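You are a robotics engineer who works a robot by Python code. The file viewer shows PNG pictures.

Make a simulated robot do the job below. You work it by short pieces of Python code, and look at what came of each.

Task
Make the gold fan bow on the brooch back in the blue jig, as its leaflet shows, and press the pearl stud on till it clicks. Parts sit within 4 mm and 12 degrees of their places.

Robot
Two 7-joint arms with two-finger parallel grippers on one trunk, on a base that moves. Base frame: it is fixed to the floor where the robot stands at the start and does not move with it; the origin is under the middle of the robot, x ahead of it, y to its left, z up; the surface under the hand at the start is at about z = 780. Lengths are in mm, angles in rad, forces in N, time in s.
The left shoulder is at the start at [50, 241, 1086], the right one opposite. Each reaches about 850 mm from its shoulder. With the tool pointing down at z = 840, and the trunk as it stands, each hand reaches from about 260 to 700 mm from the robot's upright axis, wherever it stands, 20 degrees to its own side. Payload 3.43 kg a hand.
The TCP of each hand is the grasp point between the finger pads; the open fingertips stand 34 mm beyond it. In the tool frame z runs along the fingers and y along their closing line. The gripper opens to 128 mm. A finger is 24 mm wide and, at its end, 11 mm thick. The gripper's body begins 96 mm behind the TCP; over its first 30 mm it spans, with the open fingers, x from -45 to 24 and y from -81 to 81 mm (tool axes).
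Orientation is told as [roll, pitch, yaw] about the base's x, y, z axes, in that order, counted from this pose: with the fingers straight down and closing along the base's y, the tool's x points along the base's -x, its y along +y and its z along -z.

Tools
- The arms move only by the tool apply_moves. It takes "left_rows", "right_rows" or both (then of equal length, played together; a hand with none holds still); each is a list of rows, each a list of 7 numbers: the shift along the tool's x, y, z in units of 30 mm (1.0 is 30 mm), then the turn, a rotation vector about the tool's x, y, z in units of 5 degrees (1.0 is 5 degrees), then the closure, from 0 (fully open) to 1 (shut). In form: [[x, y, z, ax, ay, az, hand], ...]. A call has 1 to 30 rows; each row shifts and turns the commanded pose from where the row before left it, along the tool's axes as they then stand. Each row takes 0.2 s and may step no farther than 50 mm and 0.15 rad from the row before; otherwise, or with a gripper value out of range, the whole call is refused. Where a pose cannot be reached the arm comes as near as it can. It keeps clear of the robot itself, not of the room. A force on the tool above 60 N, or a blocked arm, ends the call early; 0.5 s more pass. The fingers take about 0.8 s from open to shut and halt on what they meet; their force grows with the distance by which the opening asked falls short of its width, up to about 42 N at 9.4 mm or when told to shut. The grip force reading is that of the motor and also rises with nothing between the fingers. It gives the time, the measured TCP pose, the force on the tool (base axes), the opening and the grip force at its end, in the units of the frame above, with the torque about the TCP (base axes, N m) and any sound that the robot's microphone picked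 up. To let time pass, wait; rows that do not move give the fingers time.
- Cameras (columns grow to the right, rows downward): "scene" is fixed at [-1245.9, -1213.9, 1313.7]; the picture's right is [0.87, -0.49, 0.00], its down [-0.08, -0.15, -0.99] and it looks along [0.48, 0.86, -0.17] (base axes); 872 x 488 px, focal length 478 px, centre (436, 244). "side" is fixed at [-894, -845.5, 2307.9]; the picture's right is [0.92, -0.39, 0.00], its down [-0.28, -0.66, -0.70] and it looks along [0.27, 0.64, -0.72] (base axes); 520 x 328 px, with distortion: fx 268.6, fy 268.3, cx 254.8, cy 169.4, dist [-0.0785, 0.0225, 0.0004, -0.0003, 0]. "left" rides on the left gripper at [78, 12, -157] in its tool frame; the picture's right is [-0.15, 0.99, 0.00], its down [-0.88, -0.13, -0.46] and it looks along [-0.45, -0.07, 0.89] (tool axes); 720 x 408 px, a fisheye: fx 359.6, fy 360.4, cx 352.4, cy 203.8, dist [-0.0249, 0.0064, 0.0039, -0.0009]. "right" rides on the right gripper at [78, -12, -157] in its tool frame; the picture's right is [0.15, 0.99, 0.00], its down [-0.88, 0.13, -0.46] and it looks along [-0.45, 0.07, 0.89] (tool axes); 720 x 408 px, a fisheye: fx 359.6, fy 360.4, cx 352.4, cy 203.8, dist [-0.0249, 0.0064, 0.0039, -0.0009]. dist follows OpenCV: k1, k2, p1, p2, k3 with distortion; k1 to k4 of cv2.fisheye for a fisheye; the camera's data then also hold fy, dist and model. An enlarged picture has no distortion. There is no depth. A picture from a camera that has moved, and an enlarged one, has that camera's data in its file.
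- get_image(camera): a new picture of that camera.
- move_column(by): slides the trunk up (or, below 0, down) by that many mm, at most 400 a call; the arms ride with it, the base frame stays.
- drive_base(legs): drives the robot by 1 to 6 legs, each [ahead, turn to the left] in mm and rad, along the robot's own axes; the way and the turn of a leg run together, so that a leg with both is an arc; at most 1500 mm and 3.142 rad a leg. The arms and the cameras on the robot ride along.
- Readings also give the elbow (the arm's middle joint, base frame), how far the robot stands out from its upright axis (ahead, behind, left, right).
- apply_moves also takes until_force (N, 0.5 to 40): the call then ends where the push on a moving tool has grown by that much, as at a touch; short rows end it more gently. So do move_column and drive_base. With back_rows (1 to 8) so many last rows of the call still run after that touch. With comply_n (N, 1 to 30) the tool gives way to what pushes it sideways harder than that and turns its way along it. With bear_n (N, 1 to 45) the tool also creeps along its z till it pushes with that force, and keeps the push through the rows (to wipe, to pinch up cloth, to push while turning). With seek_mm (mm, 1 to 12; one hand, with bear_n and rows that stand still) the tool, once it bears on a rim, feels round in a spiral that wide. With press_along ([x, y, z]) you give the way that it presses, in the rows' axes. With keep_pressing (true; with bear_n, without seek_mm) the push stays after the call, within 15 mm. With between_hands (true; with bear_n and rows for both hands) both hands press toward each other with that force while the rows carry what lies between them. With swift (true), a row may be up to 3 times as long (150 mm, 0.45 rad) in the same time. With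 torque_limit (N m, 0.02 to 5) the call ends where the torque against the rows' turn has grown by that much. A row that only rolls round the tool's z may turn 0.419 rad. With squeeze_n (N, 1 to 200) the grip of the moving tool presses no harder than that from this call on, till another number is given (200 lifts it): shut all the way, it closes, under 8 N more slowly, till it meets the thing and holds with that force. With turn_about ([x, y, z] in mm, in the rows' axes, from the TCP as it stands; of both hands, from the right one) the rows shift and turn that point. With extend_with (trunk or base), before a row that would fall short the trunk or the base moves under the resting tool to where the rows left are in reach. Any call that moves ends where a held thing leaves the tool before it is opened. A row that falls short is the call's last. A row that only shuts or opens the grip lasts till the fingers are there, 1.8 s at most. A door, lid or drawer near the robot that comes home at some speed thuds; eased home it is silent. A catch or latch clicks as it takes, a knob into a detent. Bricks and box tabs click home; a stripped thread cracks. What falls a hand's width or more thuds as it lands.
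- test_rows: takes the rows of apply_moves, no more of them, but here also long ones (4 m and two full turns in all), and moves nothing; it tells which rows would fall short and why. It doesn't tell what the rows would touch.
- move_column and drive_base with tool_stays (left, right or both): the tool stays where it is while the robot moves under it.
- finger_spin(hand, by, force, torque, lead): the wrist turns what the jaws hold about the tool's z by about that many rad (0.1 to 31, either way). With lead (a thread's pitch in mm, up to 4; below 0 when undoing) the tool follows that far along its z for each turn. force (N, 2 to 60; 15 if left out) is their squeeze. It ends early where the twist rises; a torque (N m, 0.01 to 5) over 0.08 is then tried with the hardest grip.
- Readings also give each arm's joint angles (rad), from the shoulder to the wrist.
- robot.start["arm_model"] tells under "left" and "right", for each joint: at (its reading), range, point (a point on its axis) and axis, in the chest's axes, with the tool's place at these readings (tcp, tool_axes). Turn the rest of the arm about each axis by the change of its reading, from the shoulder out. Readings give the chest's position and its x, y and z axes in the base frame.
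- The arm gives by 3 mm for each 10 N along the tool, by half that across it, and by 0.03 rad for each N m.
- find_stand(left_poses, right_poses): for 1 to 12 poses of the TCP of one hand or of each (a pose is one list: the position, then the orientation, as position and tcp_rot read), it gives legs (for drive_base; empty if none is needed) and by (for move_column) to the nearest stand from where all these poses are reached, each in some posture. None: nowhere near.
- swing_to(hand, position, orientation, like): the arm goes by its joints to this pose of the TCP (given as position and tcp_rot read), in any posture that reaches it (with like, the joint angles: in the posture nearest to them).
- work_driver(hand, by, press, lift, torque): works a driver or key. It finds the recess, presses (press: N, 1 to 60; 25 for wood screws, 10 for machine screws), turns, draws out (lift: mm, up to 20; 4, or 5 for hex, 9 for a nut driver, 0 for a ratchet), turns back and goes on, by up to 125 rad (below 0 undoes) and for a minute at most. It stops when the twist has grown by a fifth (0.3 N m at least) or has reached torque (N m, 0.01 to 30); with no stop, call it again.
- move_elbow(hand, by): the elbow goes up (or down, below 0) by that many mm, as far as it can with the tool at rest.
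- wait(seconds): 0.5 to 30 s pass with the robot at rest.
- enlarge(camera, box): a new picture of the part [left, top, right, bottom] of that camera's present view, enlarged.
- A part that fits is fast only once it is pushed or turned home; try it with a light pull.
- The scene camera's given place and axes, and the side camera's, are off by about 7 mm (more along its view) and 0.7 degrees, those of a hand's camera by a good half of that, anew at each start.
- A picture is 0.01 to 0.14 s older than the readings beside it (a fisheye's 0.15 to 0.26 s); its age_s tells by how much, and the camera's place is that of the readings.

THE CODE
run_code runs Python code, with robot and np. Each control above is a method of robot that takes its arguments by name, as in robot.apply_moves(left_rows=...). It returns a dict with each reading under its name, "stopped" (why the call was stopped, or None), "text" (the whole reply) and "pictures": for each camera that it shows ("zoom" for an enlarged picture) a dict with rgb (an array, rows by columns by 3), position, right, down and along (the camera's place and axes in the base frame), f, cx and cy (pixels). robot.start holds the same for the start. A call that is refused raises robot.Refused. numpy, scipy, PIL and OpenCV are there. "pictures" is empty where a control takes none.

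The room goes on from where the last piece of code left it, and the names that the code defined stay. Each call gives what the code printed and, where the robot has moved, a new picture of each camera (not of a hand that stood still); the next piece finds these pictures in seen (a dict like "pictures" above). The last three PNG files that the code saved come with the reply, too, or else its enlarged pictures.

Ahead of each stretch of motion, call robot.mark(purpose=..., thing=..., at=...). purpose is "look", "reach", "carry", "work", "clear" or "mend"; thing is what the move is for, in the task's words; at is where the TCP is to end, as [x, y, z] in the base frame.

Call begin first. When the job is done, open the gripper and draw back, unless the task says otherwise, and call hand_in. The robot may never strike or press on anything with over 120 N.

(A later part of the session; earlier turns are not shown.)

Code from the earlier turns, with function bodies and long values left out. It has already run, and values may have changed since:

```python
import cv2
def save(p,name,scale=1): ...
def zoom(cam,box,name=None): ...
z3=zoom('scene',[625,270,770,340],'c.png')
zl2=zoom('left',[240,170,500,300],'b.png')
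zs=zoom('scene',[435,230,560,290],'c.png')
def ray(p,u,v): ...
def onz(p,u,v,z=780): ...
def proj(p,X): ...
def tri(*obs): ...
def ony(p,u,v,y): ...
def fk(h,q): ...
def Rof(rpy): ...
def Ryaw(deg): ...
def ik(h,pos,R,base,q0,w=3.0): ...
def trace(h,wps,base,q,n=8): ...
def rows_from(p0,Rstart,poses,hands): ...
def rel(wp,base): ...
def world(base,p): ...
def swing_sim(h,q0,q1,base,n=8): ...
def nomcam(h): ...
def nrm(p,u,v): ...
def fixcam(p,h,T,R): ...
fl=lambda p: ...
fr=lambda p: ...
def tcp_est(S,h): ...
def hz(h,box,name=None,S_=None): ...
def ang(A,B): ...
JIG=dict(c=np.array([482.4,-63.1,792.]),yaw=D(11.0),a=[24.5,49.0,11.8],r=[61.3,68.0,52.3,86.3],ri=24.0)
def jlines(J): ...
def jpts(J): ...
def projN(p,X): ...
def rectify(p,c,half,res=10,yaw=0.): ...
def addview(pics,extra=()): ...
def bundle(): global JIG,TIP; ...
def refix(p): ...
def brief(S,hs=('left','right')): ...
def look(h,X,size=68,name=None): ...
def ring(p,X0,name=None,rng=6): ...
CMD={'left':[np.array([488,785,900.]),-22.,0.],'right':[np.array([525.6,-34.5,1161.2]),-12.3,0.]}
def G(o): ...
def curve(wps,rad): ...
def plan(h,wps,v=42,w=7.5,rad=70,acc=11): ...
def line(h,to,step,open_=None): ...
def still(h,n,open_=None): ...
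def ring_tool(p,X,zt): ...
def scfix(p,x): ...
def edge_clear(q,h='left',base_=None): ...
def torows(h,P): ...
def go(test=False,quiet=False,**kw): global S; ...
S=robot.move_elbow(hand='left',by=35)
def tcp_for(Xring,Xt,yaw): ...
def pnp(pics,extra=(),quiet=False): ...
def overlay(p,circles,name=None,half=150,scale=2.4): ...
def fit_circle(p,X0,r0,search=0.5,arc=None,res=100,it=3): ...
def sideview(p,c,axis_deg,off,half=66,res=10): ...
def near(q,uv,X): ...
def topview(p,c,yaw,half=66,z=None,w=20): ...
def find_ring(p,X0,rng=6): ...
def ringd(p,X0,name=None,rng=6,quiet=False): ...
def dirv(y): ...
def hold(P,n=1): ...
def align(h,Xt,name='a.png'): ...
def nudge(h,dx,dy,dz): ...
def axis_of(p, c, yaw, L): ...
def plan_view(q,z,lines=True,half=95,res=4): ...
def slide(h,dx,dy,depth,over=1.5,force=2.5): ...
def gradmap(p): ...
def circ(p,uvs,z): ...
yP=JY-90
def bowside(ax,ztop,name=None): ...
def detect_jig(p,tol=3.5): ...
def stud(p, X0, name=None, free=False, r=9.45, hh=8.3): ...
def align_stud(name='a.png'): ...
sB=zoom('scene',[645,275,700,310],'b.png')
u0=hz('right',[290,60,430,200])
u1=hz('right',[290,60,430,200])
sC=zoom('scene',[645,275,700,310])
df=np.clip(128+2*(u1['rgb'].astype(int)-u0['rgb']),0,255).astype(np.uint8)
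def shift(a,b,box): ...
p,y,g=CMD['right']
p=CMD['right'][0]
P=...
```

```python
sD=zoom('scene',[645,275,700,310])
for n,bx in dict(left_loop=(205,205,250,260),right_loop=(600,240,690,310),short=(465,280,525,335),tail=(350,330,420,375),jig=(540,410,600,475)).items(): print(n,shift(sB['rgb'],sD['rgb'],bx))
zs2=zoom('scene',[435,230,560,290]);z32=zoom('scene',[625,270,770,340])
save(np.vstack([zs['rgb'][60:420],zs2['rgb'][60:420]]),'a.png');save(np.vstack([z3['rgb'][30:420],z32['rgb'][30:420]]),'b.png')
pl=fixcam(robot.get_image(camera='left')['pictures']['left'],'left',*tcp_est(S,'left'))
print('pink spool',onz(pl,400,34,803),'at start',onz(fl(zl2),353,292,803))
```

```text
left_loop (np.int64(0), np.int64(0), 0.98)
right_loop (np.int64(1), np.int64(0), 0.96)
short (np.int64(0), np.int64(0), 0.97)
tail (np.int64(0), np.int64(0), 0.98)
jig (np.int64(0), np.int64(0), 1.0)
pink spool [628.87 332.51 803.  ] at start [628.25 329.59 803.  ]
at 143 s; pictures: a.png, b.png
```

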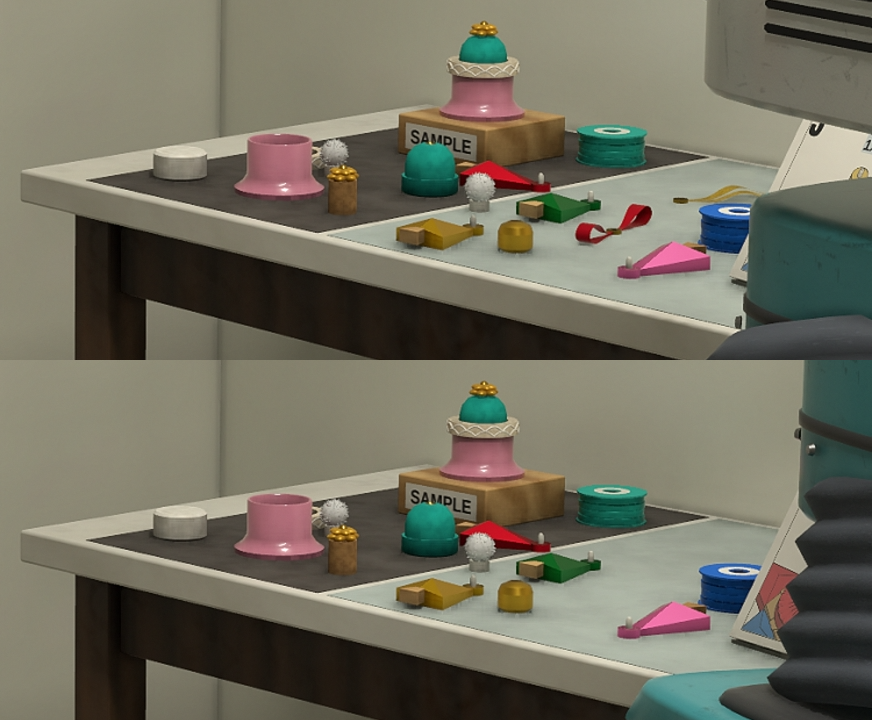

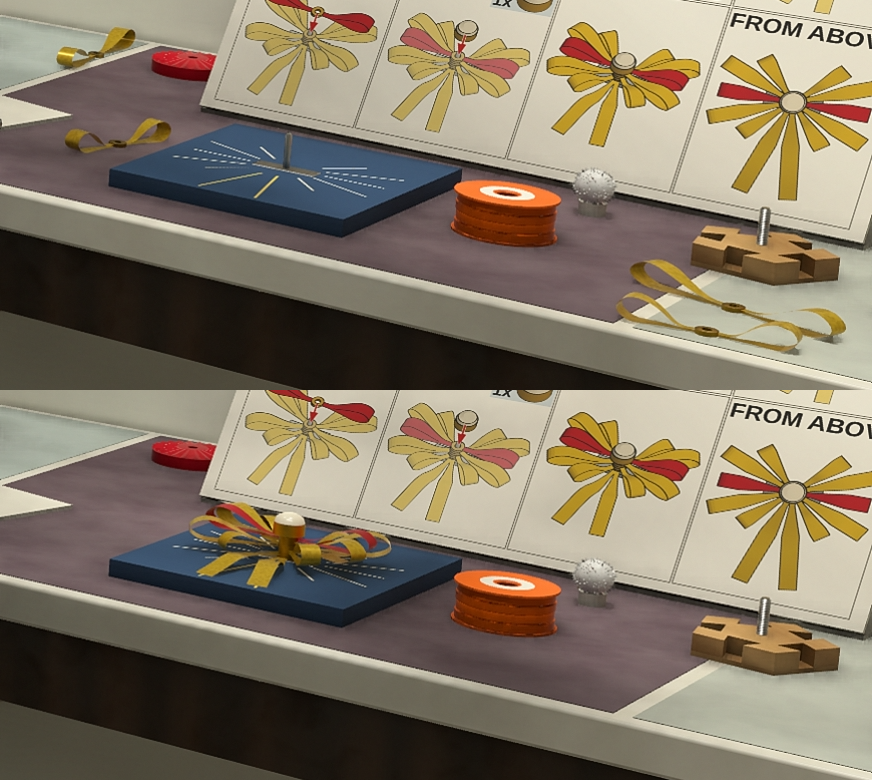

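Request:
hand_in()

```text
Handed in.
```

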